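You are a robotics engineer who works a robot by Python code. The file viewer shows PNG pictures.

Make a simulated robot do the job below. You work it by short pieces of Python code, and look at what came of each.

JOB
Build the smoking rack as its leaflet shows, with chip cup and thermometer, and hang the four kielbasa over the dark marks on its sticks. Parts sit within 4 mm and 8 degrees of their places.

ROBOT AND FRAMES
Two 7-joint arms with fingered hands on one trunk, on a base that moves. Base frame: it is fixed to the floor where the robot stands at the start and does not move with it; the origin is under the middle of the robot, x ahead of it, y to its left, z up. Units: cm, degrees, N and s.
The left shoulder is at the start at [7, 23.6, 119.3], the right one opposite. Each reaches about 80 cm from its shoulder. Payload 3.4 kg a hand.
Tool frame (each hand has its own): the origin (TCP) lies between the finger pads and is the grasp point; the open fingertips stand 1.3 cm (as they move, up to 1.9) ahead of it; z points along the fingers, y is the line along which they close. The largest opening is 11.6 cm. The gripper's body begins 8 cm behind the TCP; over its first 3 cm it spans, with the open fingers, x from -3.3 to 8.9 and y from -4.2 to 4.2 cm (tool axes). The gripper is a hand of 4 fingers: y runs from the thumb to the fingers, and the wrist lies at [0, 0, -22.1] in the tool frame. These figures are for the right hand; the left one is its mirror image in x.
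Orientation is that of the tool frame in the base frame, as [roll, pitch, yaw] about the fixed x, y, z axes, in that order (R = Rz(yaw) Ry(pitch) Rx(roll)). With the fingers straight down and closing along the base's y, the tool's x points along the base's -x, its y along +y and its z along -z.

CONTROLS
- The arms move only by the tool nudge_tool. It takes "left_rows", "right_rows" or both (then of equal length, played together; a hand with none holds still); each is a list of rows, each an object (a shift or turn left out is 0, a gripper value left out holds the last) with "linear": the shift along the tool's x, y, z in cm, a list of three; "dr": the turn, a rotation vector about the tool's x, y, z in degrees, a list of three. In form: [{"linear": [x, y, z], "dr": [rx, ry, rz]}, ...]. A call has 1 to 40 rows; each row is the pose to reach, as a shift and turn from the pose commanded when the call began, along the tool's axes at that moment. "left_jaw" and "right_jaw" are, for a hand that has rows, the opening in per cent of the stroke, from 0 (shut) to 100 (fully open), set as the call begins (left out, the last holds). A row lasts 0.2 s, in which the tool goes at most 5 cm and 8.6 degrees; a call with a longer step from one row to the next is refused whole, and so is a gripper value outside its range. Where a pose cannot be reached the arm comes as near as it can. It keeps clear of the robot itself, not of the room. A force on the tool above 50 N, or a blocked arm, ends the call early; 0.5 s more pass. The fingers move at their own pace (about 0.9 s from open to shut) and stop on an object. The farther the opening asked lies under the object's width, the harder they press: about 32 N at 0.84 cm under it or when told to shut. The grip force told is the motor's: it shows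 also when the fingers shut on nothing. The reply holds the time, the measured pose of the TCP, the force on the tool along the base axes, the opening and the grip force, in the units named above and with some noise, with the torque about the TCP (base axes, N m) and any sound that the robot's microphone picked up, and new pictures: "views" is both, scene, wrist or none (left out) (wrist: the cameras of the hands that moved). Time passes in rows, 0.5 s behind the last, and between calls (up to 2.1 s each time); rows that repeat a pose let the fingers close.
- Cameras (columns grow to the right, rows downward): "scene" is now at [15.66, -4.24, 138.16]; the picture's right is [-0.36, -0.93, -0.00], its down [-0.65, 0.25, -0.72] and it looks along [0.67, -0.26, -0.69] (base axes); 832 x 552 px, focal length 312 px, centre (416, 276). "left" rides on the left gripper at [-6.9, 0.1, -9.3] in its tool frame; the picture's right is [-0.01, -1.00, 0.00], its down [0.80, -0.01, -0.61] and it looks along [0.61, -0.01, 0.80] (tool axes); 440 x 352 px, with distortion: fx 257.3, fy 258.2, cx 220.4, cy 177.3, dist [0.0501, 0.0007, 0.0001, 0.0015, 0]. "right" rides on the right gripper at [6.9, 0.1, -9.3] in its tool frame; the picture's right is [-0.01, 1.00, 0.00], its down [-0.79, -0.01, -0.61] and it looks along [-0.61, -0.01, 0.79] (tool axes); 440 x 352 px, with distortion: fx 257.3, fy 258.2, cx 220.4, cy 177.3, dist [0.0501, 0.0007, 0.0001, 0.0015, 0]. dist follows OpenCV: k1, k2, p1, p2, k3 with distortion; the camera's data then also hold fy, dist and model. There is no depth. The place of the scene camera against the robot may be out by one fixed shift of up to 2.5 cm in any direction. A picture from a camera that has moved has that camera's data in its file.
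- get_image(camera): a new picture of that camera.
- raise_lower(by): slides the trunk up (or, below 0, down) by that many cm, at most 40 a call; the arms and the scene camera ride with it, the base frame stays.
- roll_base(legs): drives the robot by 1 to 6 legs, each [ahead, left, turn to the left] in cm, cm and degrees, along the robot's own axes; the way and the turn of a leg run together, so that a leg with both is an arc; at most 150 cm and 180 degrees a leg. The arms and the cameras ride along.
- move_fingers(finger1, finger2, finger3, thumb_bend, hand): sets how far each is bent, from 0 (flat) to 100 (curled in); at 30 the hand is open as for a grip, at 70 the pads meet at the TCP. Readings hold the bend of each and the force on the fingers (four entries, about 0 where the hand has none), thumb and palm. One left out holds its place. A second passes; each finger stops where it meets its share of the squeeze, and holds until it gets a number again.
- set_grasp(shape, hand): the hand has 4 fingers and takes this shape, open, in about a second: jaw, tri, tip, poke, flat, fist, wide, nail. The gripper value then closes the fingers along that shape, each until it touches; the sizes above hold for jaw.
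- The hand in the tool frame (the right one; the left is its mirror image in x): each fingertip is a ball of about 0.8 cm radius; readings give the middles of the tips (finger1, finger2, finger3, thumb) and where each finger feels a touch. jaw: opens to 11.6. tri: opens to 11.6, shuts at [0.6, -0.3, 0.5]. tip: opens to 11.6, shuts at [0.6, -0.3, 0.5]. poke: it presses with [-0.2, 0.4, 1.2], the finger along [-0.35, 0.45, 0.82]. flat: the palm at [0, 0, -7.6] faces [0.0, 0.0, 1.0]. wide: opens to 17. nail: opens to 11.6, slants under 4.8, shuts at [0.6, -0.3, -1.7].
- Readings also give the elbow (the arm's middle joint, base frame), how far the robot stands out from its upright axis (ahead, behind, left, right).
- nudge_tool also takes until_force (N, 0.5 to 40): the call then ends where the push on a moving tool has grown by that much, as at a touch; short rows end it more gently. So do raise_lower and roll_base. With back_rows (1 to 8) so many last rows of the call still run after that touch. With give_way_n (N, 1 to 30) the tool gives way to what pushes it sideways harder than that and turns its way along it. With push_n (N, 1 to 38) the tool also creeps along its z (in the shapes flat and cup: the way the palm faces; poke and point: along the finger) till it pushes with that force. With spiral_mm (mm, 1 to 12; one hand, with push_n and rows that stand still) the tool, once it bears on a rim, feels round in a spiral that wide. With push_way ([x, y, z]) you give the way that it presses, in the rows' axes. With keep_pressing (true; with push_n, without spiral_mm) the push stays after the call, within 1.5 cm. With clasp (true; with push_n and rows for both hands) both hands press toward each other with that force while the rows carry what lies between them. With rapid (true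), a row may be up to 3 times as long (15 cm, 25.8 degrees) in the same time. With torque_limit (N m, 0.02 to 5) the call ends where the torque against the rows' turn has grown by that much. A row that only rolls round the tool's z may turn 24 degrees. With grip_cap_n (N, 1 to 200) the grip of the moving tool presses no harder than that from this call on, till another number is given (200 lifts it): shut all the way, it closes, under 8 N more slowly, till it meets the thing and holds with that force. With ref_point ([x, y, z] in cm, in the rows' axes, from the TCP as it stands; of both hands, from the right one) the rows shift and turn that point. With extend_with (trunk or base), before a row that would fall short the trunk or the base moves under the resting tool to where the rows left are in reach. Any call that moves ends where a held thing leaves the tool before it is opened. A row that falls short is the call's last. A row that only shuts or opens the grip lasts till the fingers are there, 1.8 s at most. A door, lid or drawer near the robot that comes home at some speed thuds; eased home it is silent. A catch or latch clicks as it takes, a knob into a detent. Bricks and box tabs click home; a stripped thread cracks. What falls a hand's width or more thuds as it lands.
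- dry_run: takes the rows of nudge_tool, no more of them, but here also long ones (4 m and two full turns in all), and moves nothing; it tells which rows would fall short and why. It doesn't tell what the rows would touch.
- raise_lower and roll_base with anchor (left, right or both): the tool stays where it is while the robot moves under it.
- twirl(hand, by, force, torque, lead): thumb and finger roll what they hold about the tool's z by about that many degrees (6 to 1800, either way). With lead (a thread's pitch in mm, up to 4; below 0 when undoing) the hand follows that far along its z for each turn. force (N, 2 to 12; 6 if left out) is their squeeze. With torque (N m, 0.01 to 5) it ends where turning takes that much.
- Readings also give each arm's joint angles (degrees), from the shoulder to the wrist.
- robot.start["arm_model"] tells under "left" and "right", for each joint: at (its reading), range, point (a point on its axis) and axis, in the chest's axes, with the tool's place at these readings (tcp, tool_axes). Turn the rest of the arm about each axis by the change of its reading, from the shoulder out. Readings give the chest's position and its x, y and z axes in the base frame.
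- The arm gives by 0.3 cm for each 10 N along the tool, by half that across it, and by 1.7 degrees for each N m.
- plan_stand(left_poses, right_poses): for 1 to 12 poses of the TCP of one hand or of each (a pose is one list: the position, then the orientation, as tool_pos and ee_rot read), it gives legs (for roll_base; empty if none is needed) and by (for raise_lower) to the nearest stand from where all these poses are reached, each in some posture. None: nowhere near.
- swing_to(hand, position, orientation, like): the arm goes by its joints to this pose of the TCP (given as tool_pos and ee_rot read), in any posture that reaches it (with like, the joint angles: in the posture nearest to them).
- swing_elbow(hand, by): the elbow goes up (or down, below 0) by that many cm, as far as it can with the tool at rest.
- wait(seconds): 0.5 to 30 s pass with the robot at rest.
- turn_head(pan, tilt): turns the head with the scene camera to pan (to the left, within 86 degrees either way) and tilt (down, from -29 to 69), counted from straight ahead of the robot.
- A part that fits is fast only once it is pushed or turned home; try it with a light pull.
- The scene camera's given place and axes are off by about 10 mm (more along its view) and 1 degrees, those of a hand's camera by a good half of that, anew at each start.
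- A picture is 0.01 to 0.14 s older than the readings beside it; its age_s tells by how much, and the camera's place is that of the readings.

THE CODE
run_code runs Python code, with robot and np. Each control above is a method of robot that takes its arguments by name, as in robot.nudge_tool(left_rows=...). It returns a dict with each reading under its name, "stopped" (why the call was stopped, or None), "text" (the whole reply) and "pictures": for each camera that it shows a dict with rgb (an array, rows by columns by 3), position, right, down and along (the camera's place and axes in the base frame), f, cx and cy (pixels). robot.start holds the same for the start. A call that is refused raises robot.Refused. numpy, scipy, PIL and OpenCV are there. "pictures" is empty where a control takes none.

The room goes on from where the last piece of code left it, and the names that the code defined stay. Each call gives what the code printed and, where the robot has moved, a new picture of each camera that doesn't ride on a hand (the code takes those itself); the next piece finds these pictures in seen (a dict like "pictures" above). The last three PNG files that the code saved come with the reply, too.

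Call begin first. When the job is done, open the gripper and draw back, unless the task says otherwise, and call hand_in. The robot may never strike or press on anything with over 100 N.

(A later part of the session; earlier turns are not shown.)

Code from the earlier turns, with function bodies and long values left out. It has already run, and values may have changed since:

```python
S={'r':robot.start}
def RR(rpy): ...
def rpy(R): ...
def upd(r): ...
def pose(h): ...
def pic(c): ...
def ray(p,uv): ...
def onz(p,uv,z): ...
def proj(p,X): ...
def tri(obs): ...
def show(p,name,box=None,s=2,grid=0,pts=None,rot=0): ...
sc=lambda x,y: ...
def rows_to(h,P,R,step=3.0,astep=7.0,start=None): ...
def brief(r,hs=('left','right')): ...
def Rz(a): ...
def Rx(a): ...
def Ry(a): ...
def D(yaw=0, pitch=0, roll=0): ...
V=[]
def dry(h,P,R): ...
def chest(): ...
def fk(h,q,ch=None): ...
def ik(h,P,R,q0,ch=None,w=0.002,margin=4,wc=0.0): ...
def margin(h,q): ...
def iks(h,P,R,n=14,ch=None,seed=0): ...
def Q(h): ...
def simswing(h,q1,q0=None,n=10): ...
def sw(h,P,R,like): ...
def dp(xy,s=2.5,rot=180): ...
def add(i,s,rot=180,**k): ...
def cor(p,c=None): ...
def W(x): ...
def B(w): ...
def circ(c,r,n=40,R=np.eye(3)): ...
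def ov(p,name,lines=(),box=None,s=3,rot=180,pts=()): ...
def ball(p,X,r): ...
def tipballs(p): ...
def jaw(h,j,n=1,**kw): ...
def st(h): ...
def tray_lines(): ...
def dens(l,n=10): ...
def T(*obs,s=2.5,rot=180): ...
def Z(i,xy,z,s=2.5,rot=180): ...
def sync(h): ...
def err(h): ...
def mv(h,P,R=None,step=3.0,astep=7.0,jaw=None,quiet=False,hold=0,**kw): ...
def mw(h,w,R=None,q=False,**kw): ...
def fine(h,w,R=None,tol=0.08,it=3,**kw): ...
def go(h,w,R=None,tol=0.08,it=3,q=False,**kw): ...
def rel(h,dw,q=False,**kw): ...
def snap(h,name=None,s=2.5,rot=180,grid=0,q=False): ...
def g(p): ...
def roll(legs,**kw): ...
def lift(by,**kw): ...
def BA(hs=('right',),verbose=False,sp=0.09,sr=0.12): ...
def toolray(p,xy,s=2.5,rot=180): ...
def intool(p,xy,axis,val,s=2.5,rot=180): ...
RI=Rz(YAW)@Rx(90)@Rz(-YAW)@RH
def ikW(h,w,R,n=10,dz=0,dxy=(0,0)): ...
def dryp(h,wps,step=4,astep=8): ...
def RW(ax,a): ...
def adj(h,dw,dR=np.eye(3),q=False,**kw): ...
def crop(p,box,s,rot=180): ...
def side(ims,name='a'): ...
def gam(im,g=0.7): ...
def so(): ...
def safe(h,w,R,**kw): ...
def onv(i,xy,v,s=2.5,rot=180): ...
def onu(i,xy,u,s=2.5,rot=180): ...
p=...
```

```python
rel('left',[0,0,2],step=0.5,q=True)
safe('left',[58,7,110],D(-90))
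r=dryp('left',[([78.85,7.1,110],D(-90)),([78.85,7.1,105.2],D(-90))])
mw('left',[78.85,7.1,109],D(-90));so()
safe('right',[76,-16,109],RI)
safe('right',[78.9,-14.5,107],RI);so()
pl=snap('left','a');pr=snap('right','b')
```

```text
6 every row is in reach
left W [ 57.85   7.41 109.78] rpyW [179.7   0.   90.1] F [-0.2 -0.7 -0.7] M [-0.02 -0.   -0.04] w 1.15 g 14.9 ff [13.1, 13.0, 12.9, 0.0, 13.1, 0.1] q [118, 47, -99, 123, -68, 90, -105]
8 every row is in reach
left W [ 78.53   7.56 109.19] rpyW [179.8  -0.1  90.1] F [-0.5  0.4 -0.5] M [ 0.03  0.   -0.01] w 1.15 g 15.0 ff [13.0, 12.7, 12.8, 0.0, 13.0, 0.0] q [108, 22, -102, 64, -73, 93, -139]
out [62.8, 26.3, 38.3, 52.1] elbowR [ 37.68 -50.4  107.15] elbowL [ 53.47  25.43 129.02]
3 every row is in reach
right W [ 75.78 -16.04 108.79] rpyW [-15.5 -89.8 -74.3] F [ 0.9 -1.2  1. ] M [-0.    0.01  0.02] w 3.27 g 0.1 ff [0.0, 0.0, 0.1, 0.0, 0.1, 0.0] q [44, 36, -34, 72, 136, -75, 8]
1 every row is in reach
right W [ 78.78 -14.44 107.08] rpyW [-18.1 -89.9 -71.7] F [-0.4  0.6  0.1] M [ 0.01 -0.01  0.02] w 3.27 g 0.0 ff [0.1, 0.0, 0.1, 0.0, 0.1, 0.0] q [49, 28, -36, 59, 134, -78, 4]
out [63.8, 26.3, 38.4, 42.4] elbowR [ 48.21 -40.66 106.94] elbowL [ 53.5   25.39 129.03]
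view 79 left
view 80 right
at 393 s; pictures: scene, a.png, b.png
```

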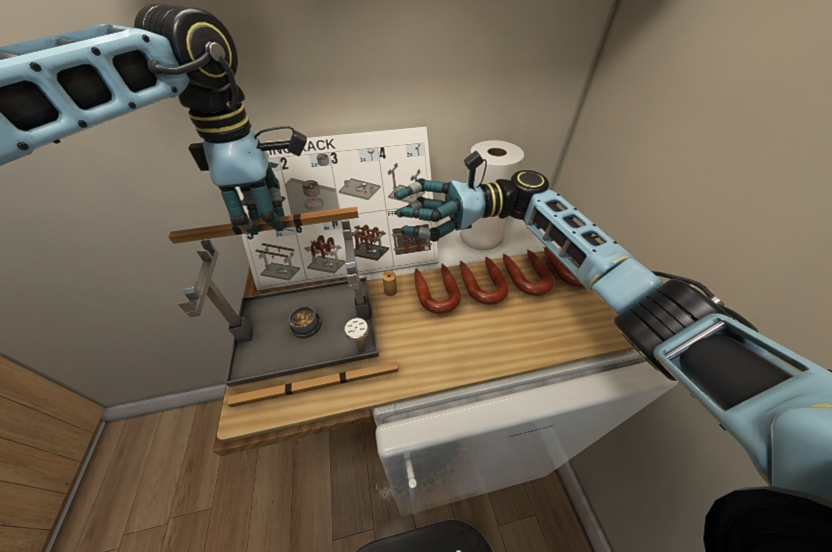

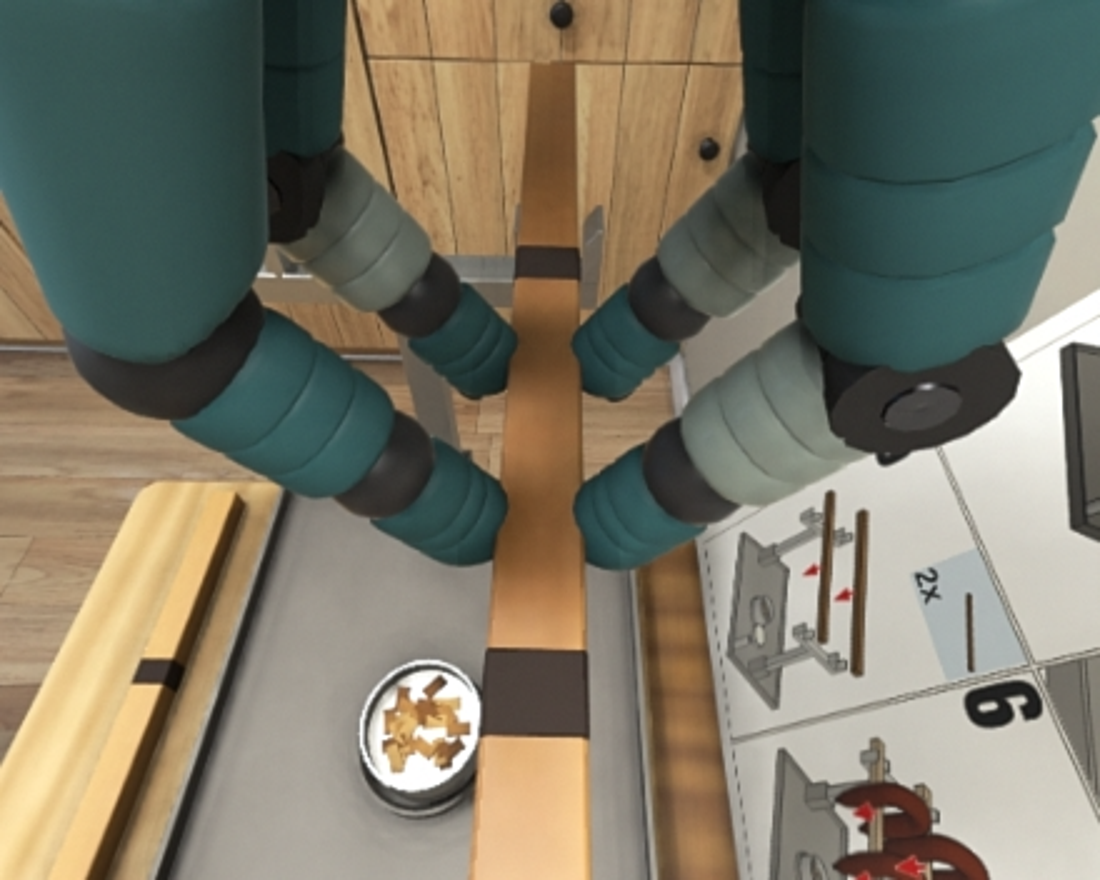

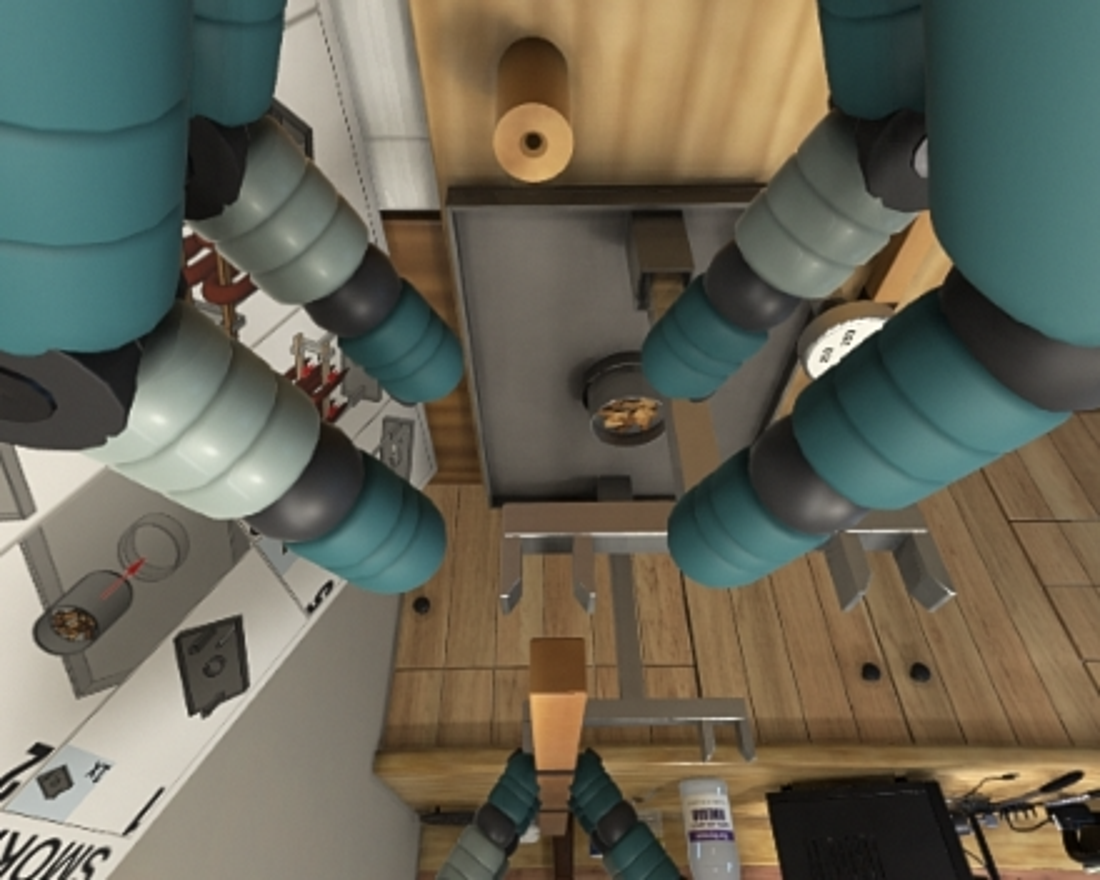

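```python
a=intool(V[79],(548,262),2,0.1);b=intool(V[79],(536,691),2,0.1);print(a,b,intool(V[79],(553,62),2,0.1))
off=(a[0]+b[0])/2;print('centre offset x',off)
w=W(pose('left')[0])
go('left',[w[0]+0.3,7.05-off,107.6],None,step=0.7,until_force=3,it=2)
pl=snap('left','a');pr=snap('right');side([gam(crop(pr,(180,190,260,310),8,rot=180)).rotate(180),crop(pl,(180,40,260,160),8)],'b')
```

```text
[4.29 0.07 0.1 ] [-4.72  0.06  0.1 ] [13.7   0.08  0.1 ]
centre offset x -0.21643960855636024
left W [ 78.95   7.32 107.44] rpyW [179.7  -0.1  90. ] F [ 0.2 -0.5 -0.7] M [ 0.01  0.01 -0.01] w 1.14 g 15.2 ff [12.3, 13.9, 14.2, 0.1, 12.0, 0.0] q [106, 22, -102, 64, -74, 91, -139]
view 81 left
view 82 right
at 397 s; pictures: scene, a.png, b.png
```

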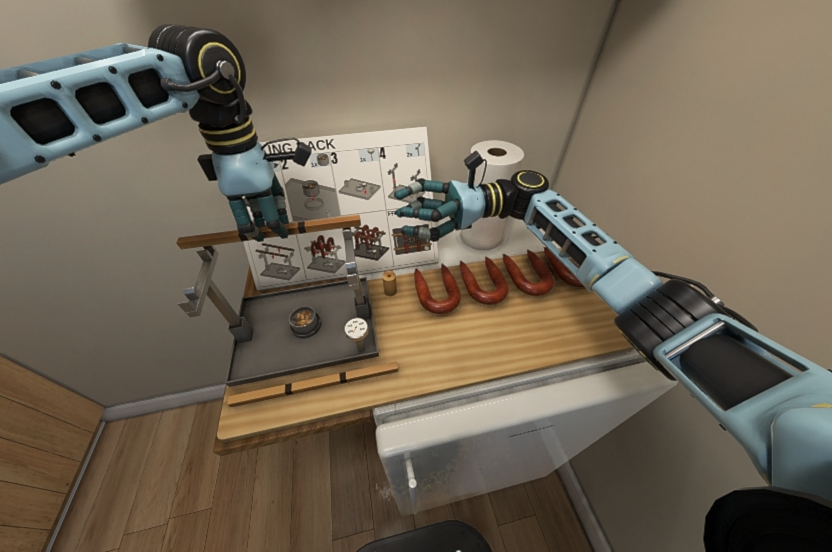

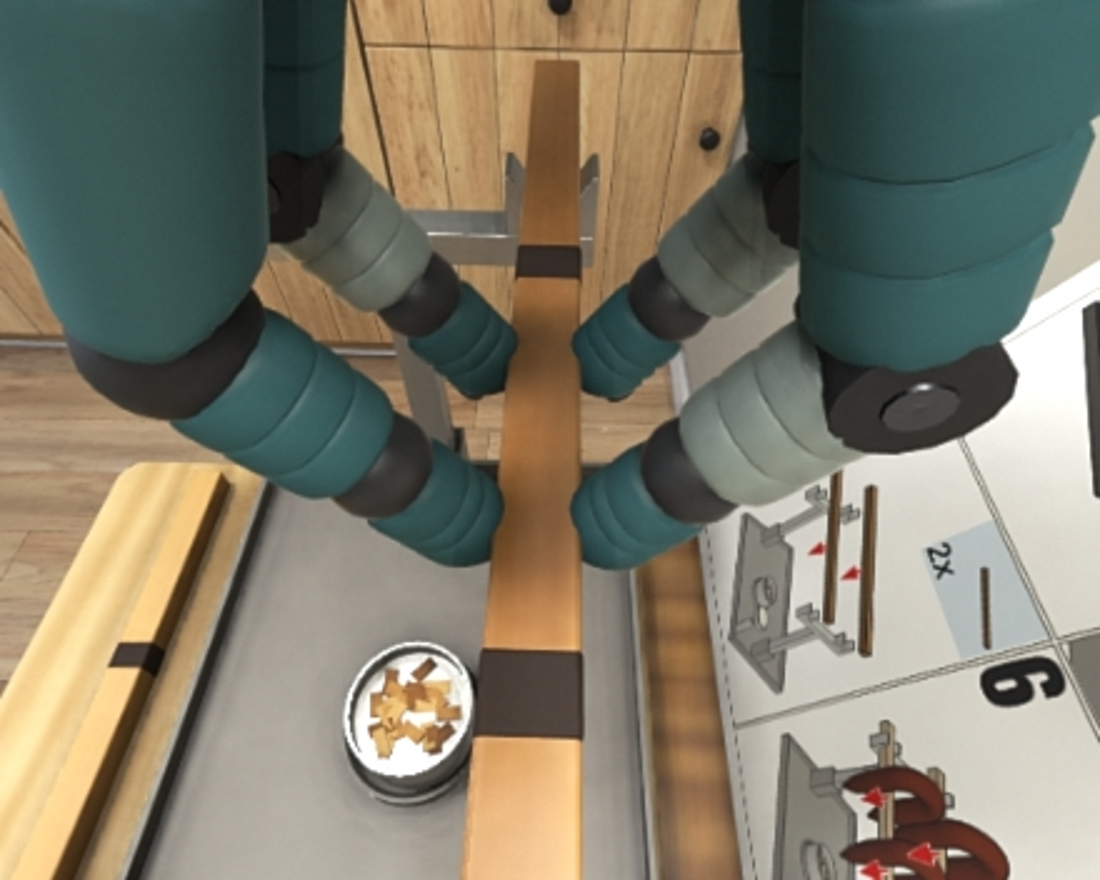

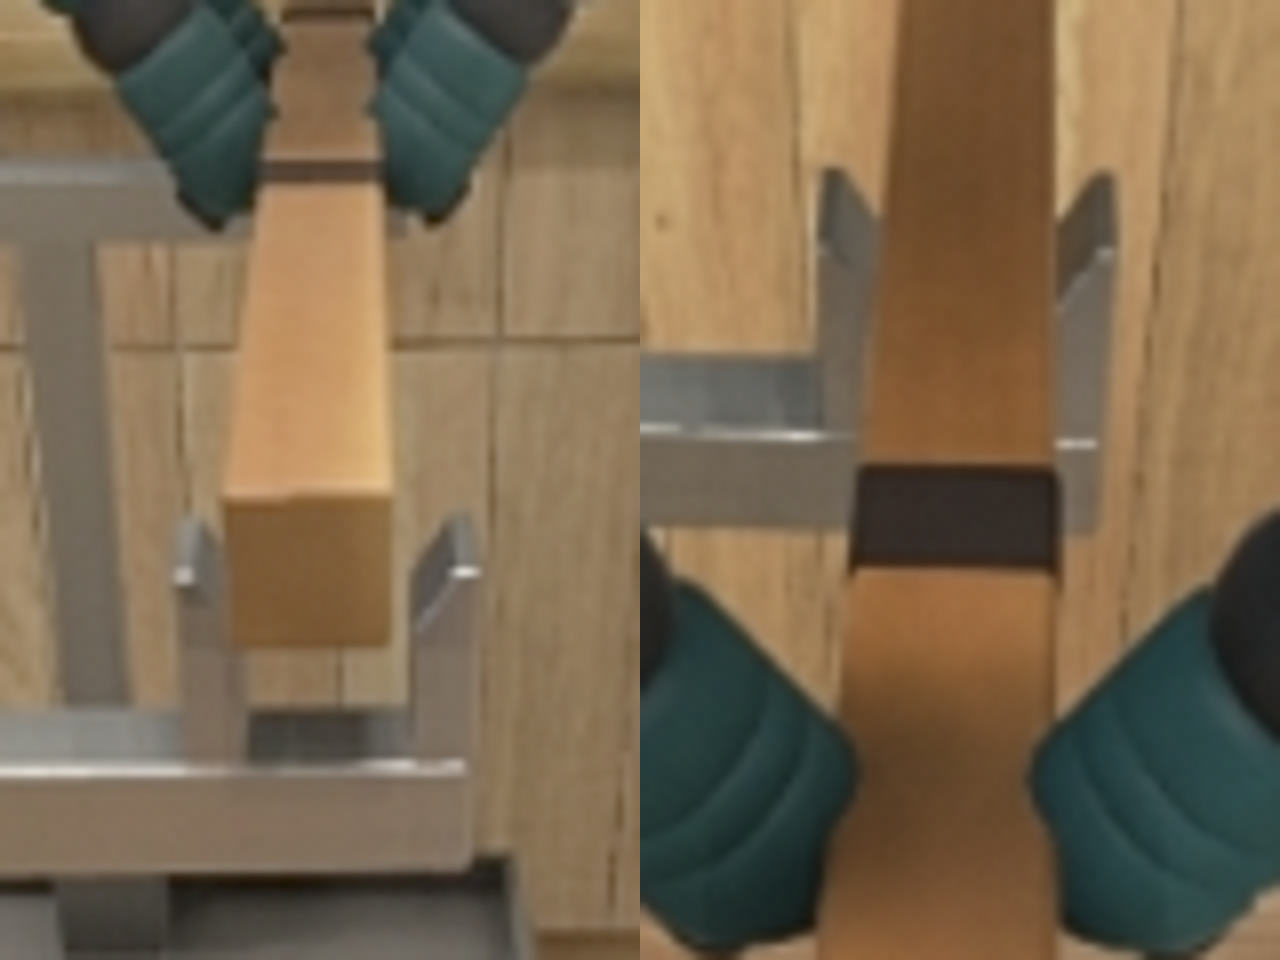

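```python
adj('left',[0.06,0,0],RW('z',0.35),q=True)
r=adj('left',[0,0,-2.8],step=0.15,until_force=4)
pl=snap('left','a');pr=snap('right');st('left');side([gam(crop(pr,(180,190,260,310),8,rot=180)).rotate(180),crop(pl,(180,20,260,140),8)],'b')
```

```text
RESYNC stopped in row 19 (left hand): the force on the tool changed by as much as was asked; the commanded pose now lies on the row's line, as far along as the tool got [-0.    0.33  0.71  0.1  -0.3   0.25]
left W [ 79.06   7.42 105.24] rpyW [179.7  -0.1  90.6] F [ 0.4 -0.8  1.7] M [-0.01 -0.02  0.01] w 1.13 g 15.1 ff [12.7, 14.2, 14.8, 0.0, 11.7, 0.0] q [104, 22, -103, 65, -75, 89, -138]
view 83 left
view 84 right
left W [ 79.03   7.46 105.24] rpyW [179.7  -0.2  90.6] F [0.5 0.1 2. ] M [-0.04  0.05  0.01] w 1.13 g 15.3 ff [12.7, 14.3, 14.7, 0.1, 11.7, 0.0] q [104, 22, -103, 65, -75, 89, -138]
at 403 s; pictures: scene, a.png, b.png
```

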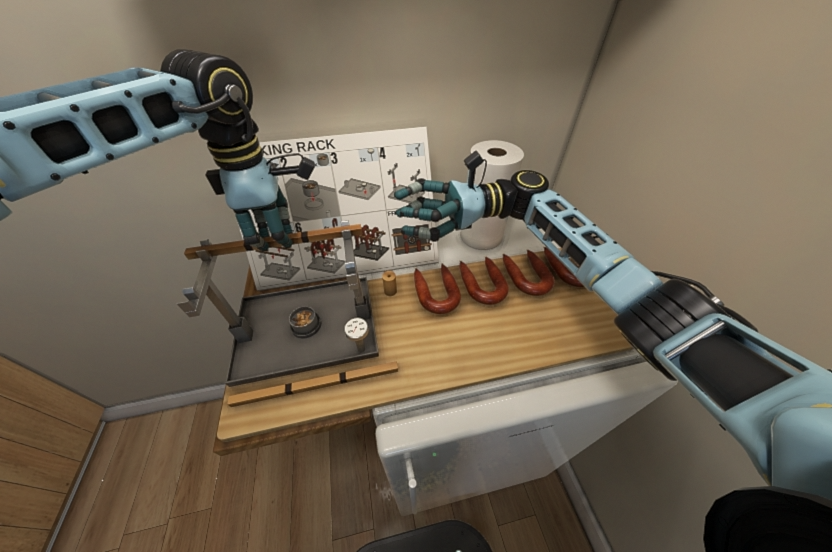

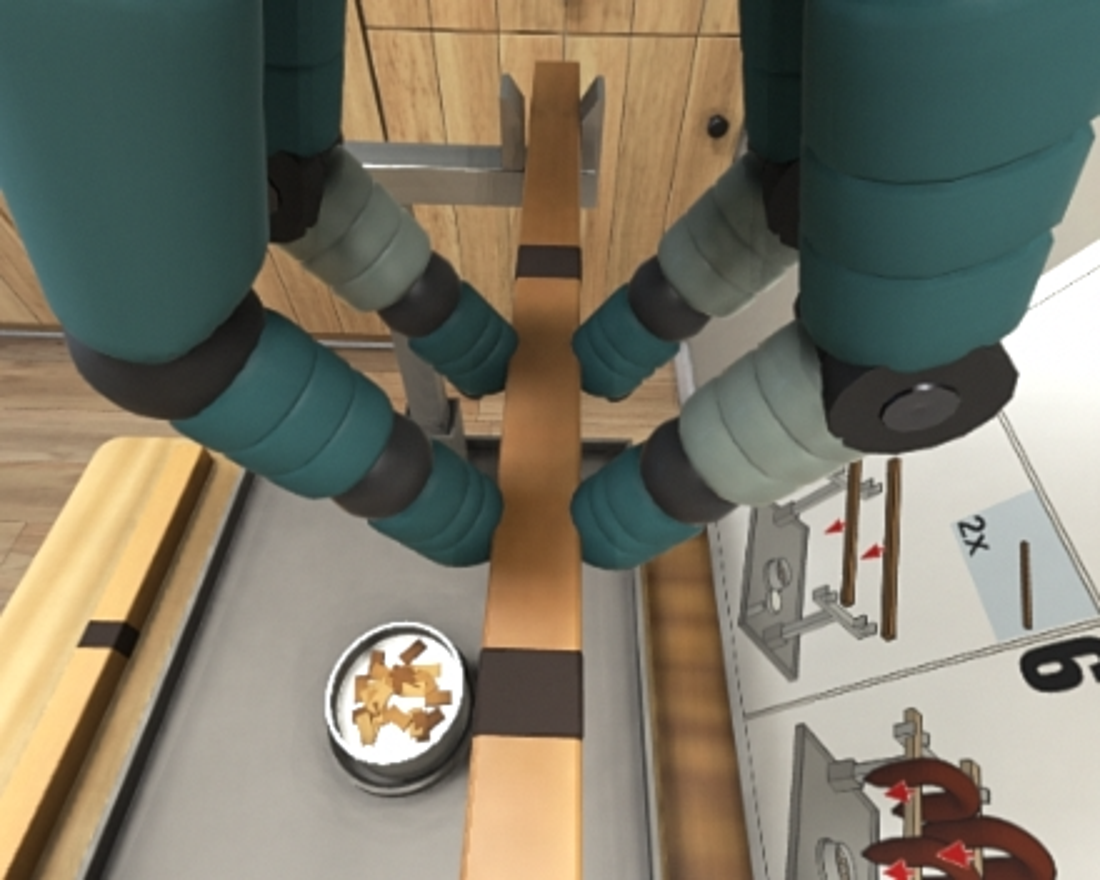

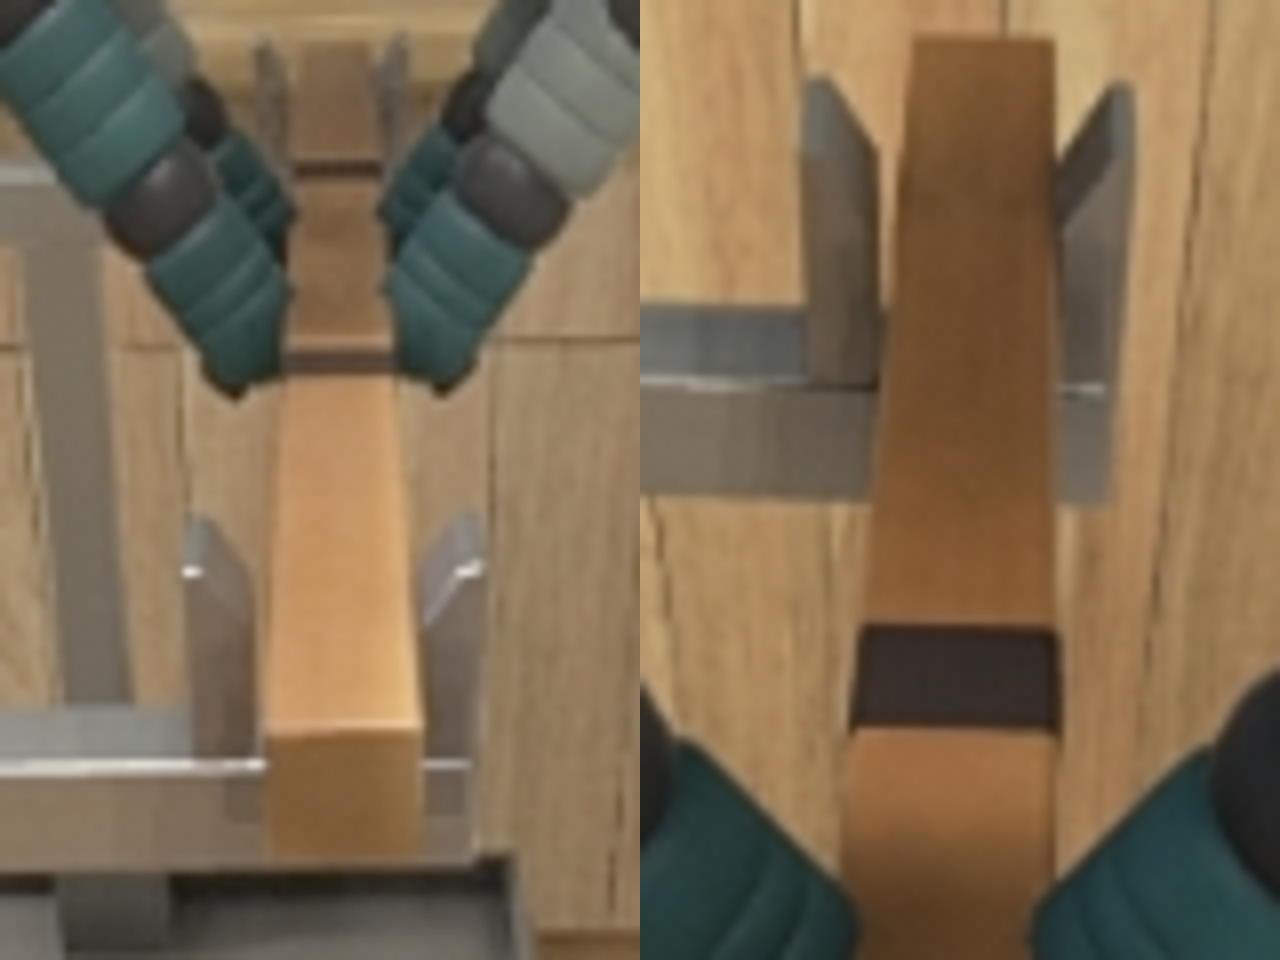

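```python
def Zr(i,xy,z): return Z(i,(xy[0]-.5,xy[1]-.5),z,s=1)
print('right end',Zr(84,(217,202.9),103.8),'bar outer',Zr(84,(235,214.3),103.8),'bar inner',Zr(84,(235,221.5),103.8),'end top',Zr(84,(217,218.8),105.2))
print('left end',Zr(83,(223,24.6),105.2),'bar inner',Zr(83,(195,68.1),103.8),'bar outer',Zr(83,(195,58.1),103.8))
print('marks',Z(83,(549,261),105.2),Z(83,(530,692),105.2),'cup',Z(83,(395,692),90.3))
```

```text
right end [ 79.07  -6.19 103.8 ] bar outer [ 77.67  -4.42 103.8 ] bar inner [ 77.61  -3.19 103.8 ] end top [ 79.09  -6.4  105.2 ]
left end [ 79.11  21.66 105.2 ] bar inner [ 77.14  17.95 103.8 ] bar outer [ 77.02  19.33 103.8 ]
marks [ 79.11  11.99 105.2 ] [ 79.1    2.77 105.2 ] cup [73.83  6.89 90.3 ]
at 403 s; pictures: none, as the robot has not moved
```

```python
adj('left',[-0.05,0,0.35],q=True)
adj('left',[0,-0.28,0])
r=adj('left',[0,0,-0.9],step=0.1,until_force=3)
pl=snap('left');pr=snap('right');st('left');side([gam(crop(pr,(180,190,260,310),8,rot=180)).rotate(180),crop(pl,(180,20,260,140),8)],'b')
```

```text
left W [ 78.99   7.26 105.59] rpyW [179.8  -0.1  90.5] F [ 0.5  0.1 -0.2] M [0.02 0.   0.04] w 1.13 g 14.7 ff [12.3, 14.2, 14.9, 0.0, 11.6, 0.0] q [104, 22, -103, 65, -75, 89, -138]
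RESYNC stopped in row 6 (left hand): the force on the tool changed by as much as was asked; the commanded pose now lies on the row's line, as far along as the tool got [-0.15 -0.07  0.68 -0.1   0.1  -0.1 ]
left W [ 78.86   7.07 105.37] rpyW [179.8   0.   90.5] F [ 0.2 -1.   0.8] M [-0.03  0.02  0.03] w 1.13 g 14.9 ff [12.6, 14.2, 14.9, 0.0, 11.7, 0.0] q [104, 22, -103, 65, -75, 89, -137]
view 85 left
view 86 right
left W [ 78.85   7.07 105.37] rpyW [179.8  -0.1  90.6] F [-0.7 -0.5  0.2] M [-0.03  0.01  0.  ] w 1.09 g 15.0 ff [13.3, 14.2, 14.7, 0.1, 12.8, 0.0] q [104, 22, -103, 65, -75, 89, -137]
at 407 s; pictures: scene, b.png
```

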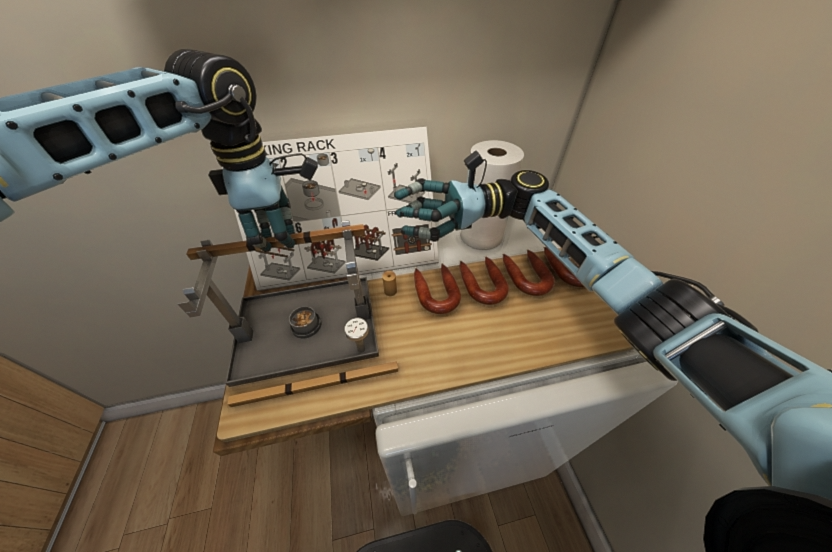

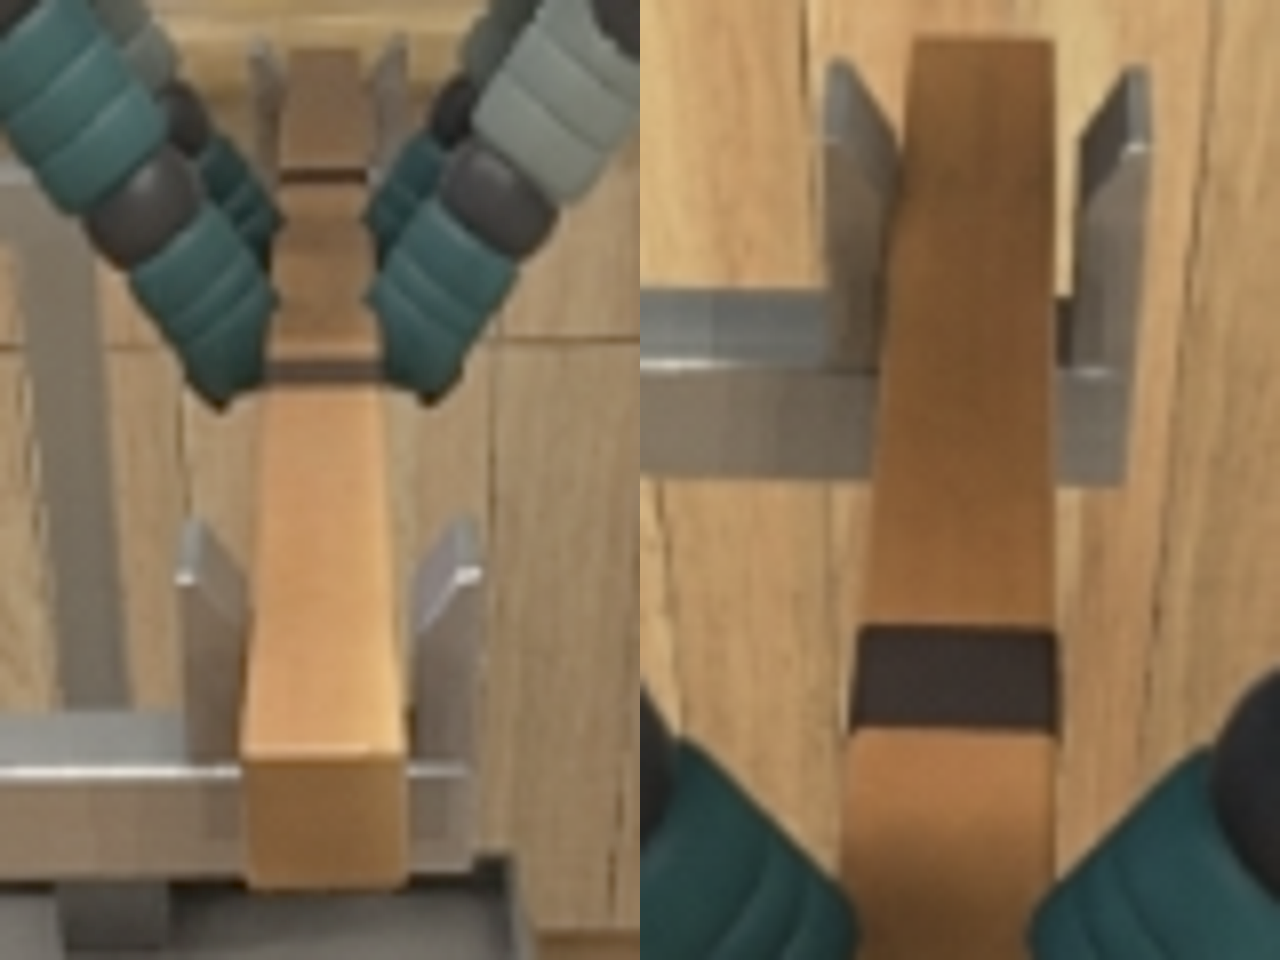

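```python
jaw('left',20,4)
rel('left',[0,0,5],step=1.2)
safe('left',[60,5.2,111],D(-90),jaw=18)
safe('left',[60.9,5.18,96],D(-90))
r=go('left',[61.0,5.18,90.3],D(-90),step=1.5,until_force=3,it=2);print(S['r']['left_fingertips'])
p=snap('left');ov(p,'a',tipballs(p)+[dens([p['tp']+p['tR']@[x,0,2.3] for x in(-4,14)])],s=2.5)
```

```text
left W [ 79.04   7.1  110.3 ] rpyW [179.8  -0.1  90.6] F [-0.   0.1 -1.2] M [ 0.03 -0.01  0.03] w 2.44 g 0.0 ff [0.1, 0.0, 0.0, 0.0, 0.1, 0.0] q [108, 20, -100, 61, -74, 94, -139]
5 every row is in reach
left W [ 60.42   5.36 111.08] rpyW [179.7  -0.3  90. ] F [-1.5 -0.2 -0.6] M [-0.01 -0.02  0.03] w 2.05 g 0.1 ff [0.0, 0.0, 0.0, 0.1, 0.0, 0.1] q [117, 40, -97, 114, -68, 91, -107]
4 every row is in reach
left W [61.15  5.34 96.28] rpyW [179.8  -0.3  90. ] F [0.3 0.3 0.7] M [-0.    0.02  0.  ] w 2.05 g 0.1 ff [0.0, 0.0, 0.1, 0.0, 0.0, 0.0] q [102, 39, -109, 117, -86, 76, -104]
left W [60.92  5.24 90.31] rpyW [179.7  -0.3  90. ] F [-0.6 -0.8  0.3] M [-0.02  0.01  0.02] w 2.05 g 0.1 ff [0.0, 0.0, 0.0, 0.0, 0.1, 0.0] q [97, 37, -114, 115, -94, 70, -102]
[[-1.92, 1.75, 0.52], [1.85, 1.83, 0.49], [1.91, -1.92, 0.51], [-1.92, -1.83, 0.48]]
view 87 left
at 419 s; pictures: scene, a.png
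```

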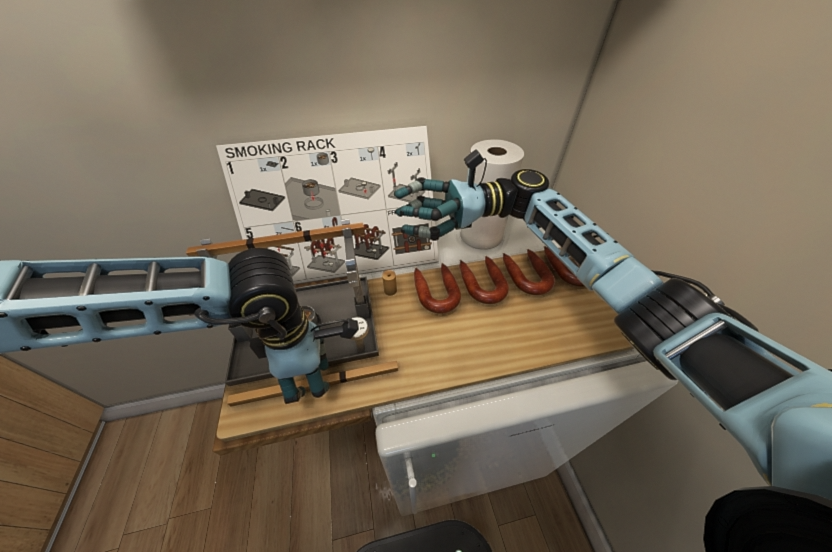

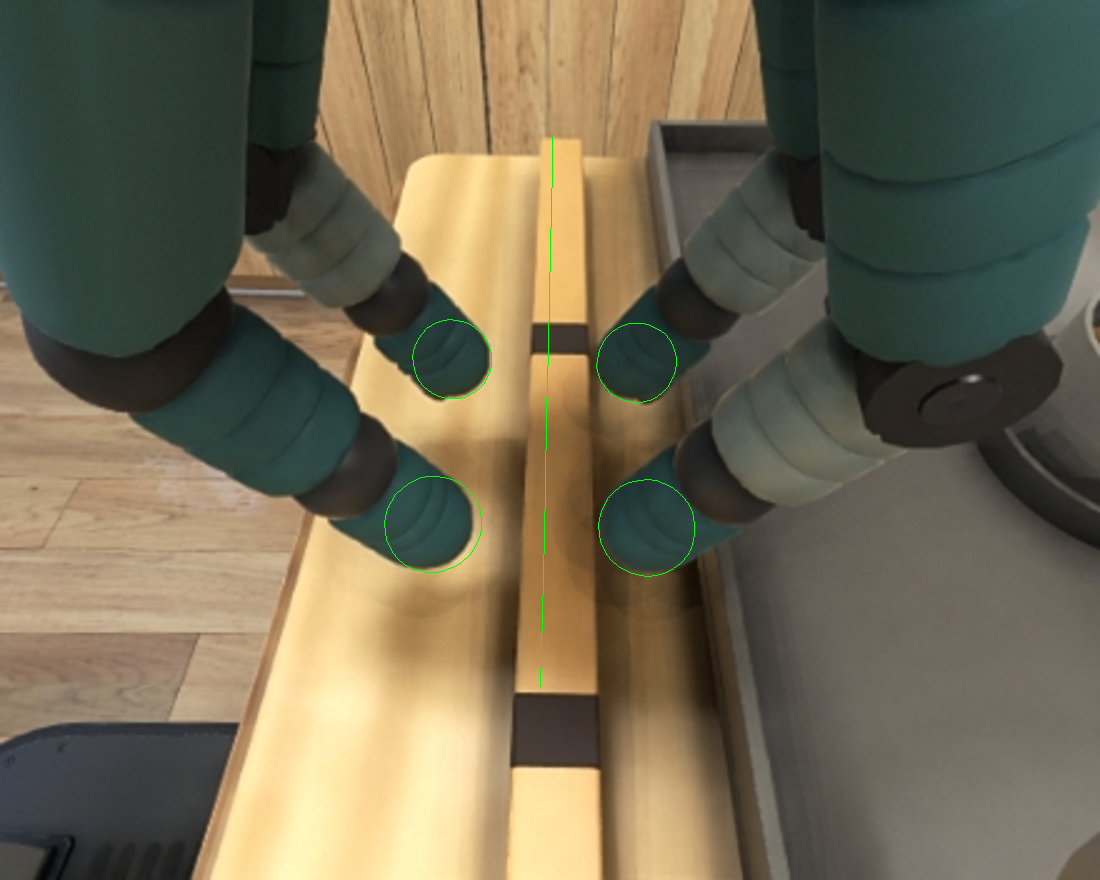

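```python
r=rel('left',[0.08,0,-2.1],step=0.25,until_force=2.5);print(S['r'].get('left_touch'))
p=snap('left','a')
if pose('left')[0][2]<88.35:
    jaw('left',0,1,grip_cap_n=15);upd(robot.wait(seconds=1));st('left');print(S['r']['left_fingertips'],S['r'].get('left_touch'))
    rel('left',[0,0,2],step=0.5,q=True)
    p=snap('left','b')
```

```text
left W [61.04  5.15 88.28] rpyW [179.7  -0.3  90. ] F [-0.1  0.1 -0.1] M [-0.04  0.02  0.01] w 2.05 g 0.1 ff [0.0, 0.0, 0.0, 0.0, 0.0, 0.0] q [95, 36, -115, 114, -96, 68, -102]
None
view 88 left
left W [61.05  5.14 88.23] rpyW [179.7  -0.3  90. ] F [0.3 0.2 0.1] M [0.02 0.03 0.  ] w 0.9 g 15.1 ff [14.3, 13.8, 13.2, 0.1, 14.8, 0.1] q [95, 36, -115, 114, -96, 68, -102]
[[-1.95, 1.3, 0.46], [1.94, 1.18, 0.35], [1.82, -1.17, 0.4], [-1.87, -1.19, 0.4]] [[-1.84, 0.74, 0.54], [1.84, 0.74, 0.42], [1.87, -0.67, 0.37], [-1.92, -0.72, 0.37]]
view 89 left
at 426 s; pictures: scene, a.png, b.png
```

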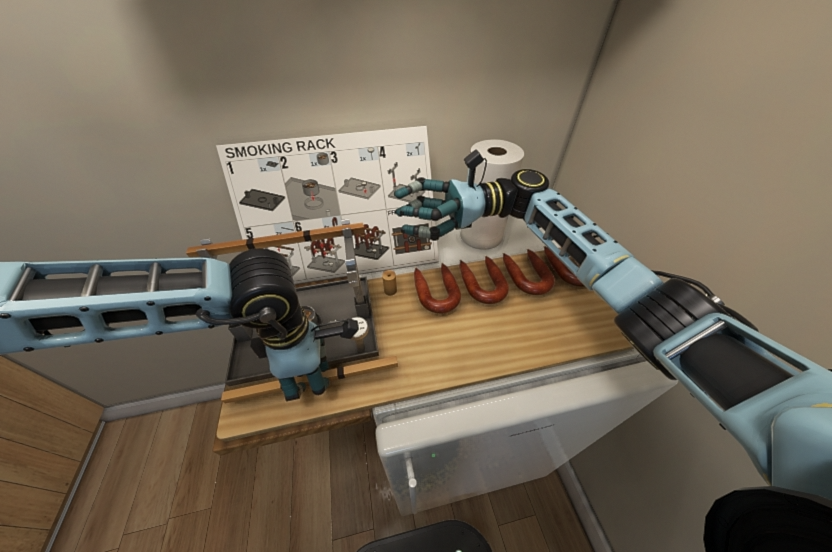

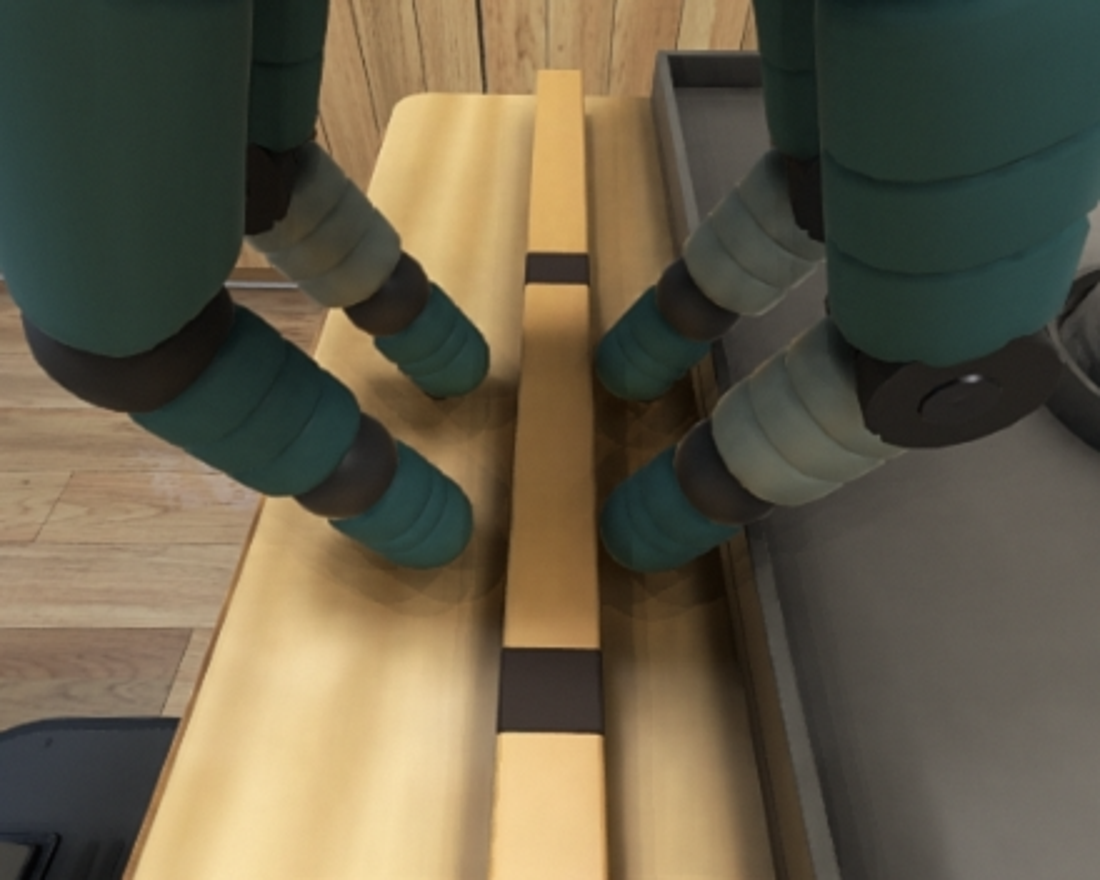

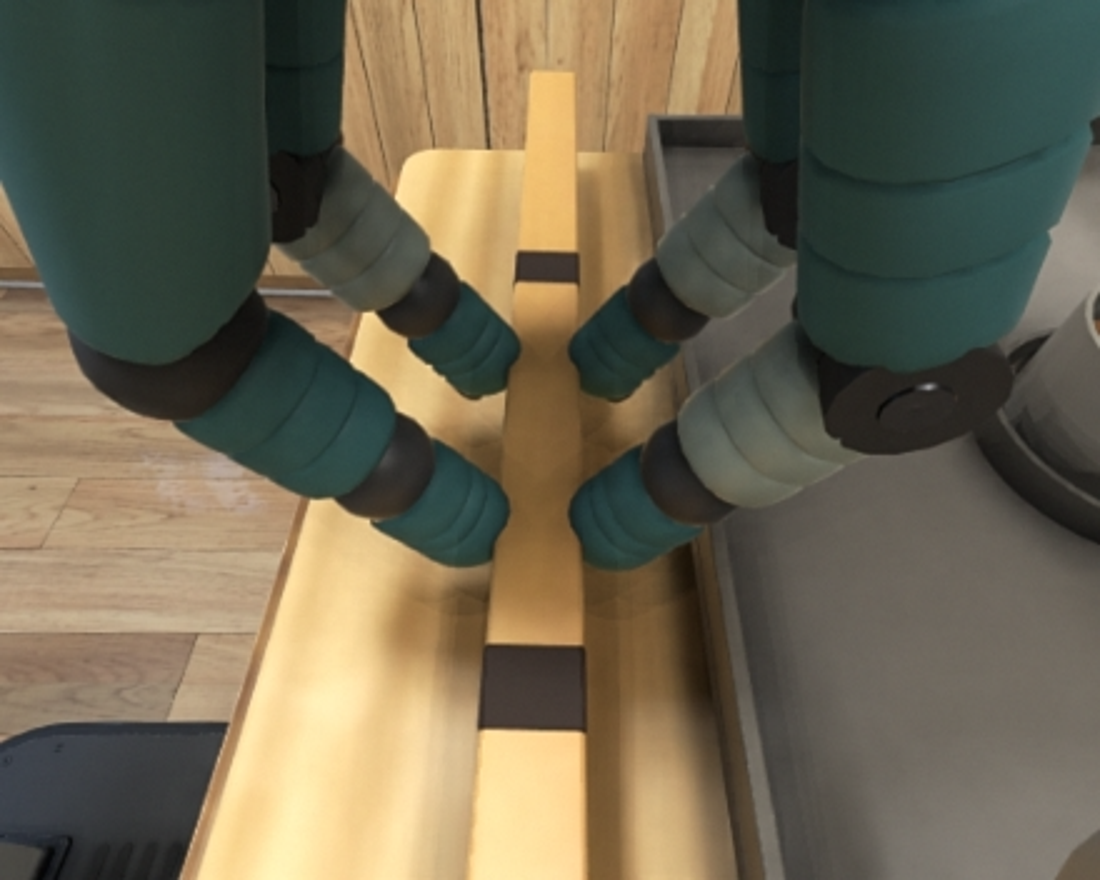

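```python
a=intool(V[89],(547,267),2,0.22);b=intool(V[89],(533,687),2,0.22);print(a,b);off=(a[0]+b[0])/2
safe('left',[59.5,6.5,96],D(-90))
safe('left',[60,7,110],D(-90))
safe('right',[68.5,-14.5,107],RI);so()
mw('left',[68.5,7.1,109.5],D(-90))
go('left',[68.55,7.0-off,107.7],None,step=0.7,until_force=3,it=2)
pl=snap('left','a');pr=snap('right');side([gam(crop(pr,(180,190,260,310),8,rot=180)).rotate(180),crop(pl,(180,40,260,160),8)],'b')
```

```text
[4.02 0.14 0.22] [-4.79  0.12  0.22]
2 every row is in reach
left W [59.79  6.33 95.84] rpyW [179.7  -0.2  90. ] F [-0.1 -0.5  0. ] M [-0.02 -0.02  0.01] w 1.05 g 15.5 ff [15.1, 13.1, 13.5, 0.0, 14.7, 0.0] q [102, 42, -110, 121, -88, 75, -103]
4 every row is in reach
left W [ 60.03   6.77 109.95] rpyW [179.7  -0.2  90. ] F [-0.5 -0.8  0.1] M [ 0.03  0.01 -0.01] w 1.05 g 15.3 ff [15.0, 13.0, 13.1, 0.0, 14.9, 0.1] q [116, 44, -98, 117, -69, 91, -108]
3 every row is in reach
code24:22: UserWarning: Gimbal lock detected. Setting third angle to zero since it is not possible to uniquely determine all angles.
  if not q: st(h)
right W [ 68.59 -14.41 107.15] rpyW [-89.8 -90.    0. ] F [0.1 0.7 0.8] M [0.01 0.   0.  ] w 3.27 g 0.1 ff [0.1, 0.1, 0.1, 0.0, 0.0, 0.0] q [28, 44, -30, 94, 137, -66, 9]
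out [53.6, 26.3, 46.9, 49.2] elbowR [ 39.7  -47.13 104.56] elbowL [ 47.69  35.06 130.56]
left W [ 68.22   7.18 109.58] rpyW [179.8  -0.3  90. ] F [ 0.1 -0.3  0. ] M [ 0.01 -0.02  0.01] w 1.06 g 15.0 ff [15.0, 14.4, 14.4, 0.0, 14.8, 0.0] q [113, 36, -100, 97, -72, 92, -120]
left W [ 68.59   7.37 107.74] rpyW [179.7  -0.3  90. ] F [0.7 0.4 0.7] M [-0.03 -0.    0.05] w 1.06 g 15.2 ff [14.9, 14.5, 14.5, 0.0, 14.9, 0.0] q [111, 37, -101, 98, -74, 90, -120]
view 90 left
view 91 right
at 434 s; pictures: scene, a.png, b.png
```

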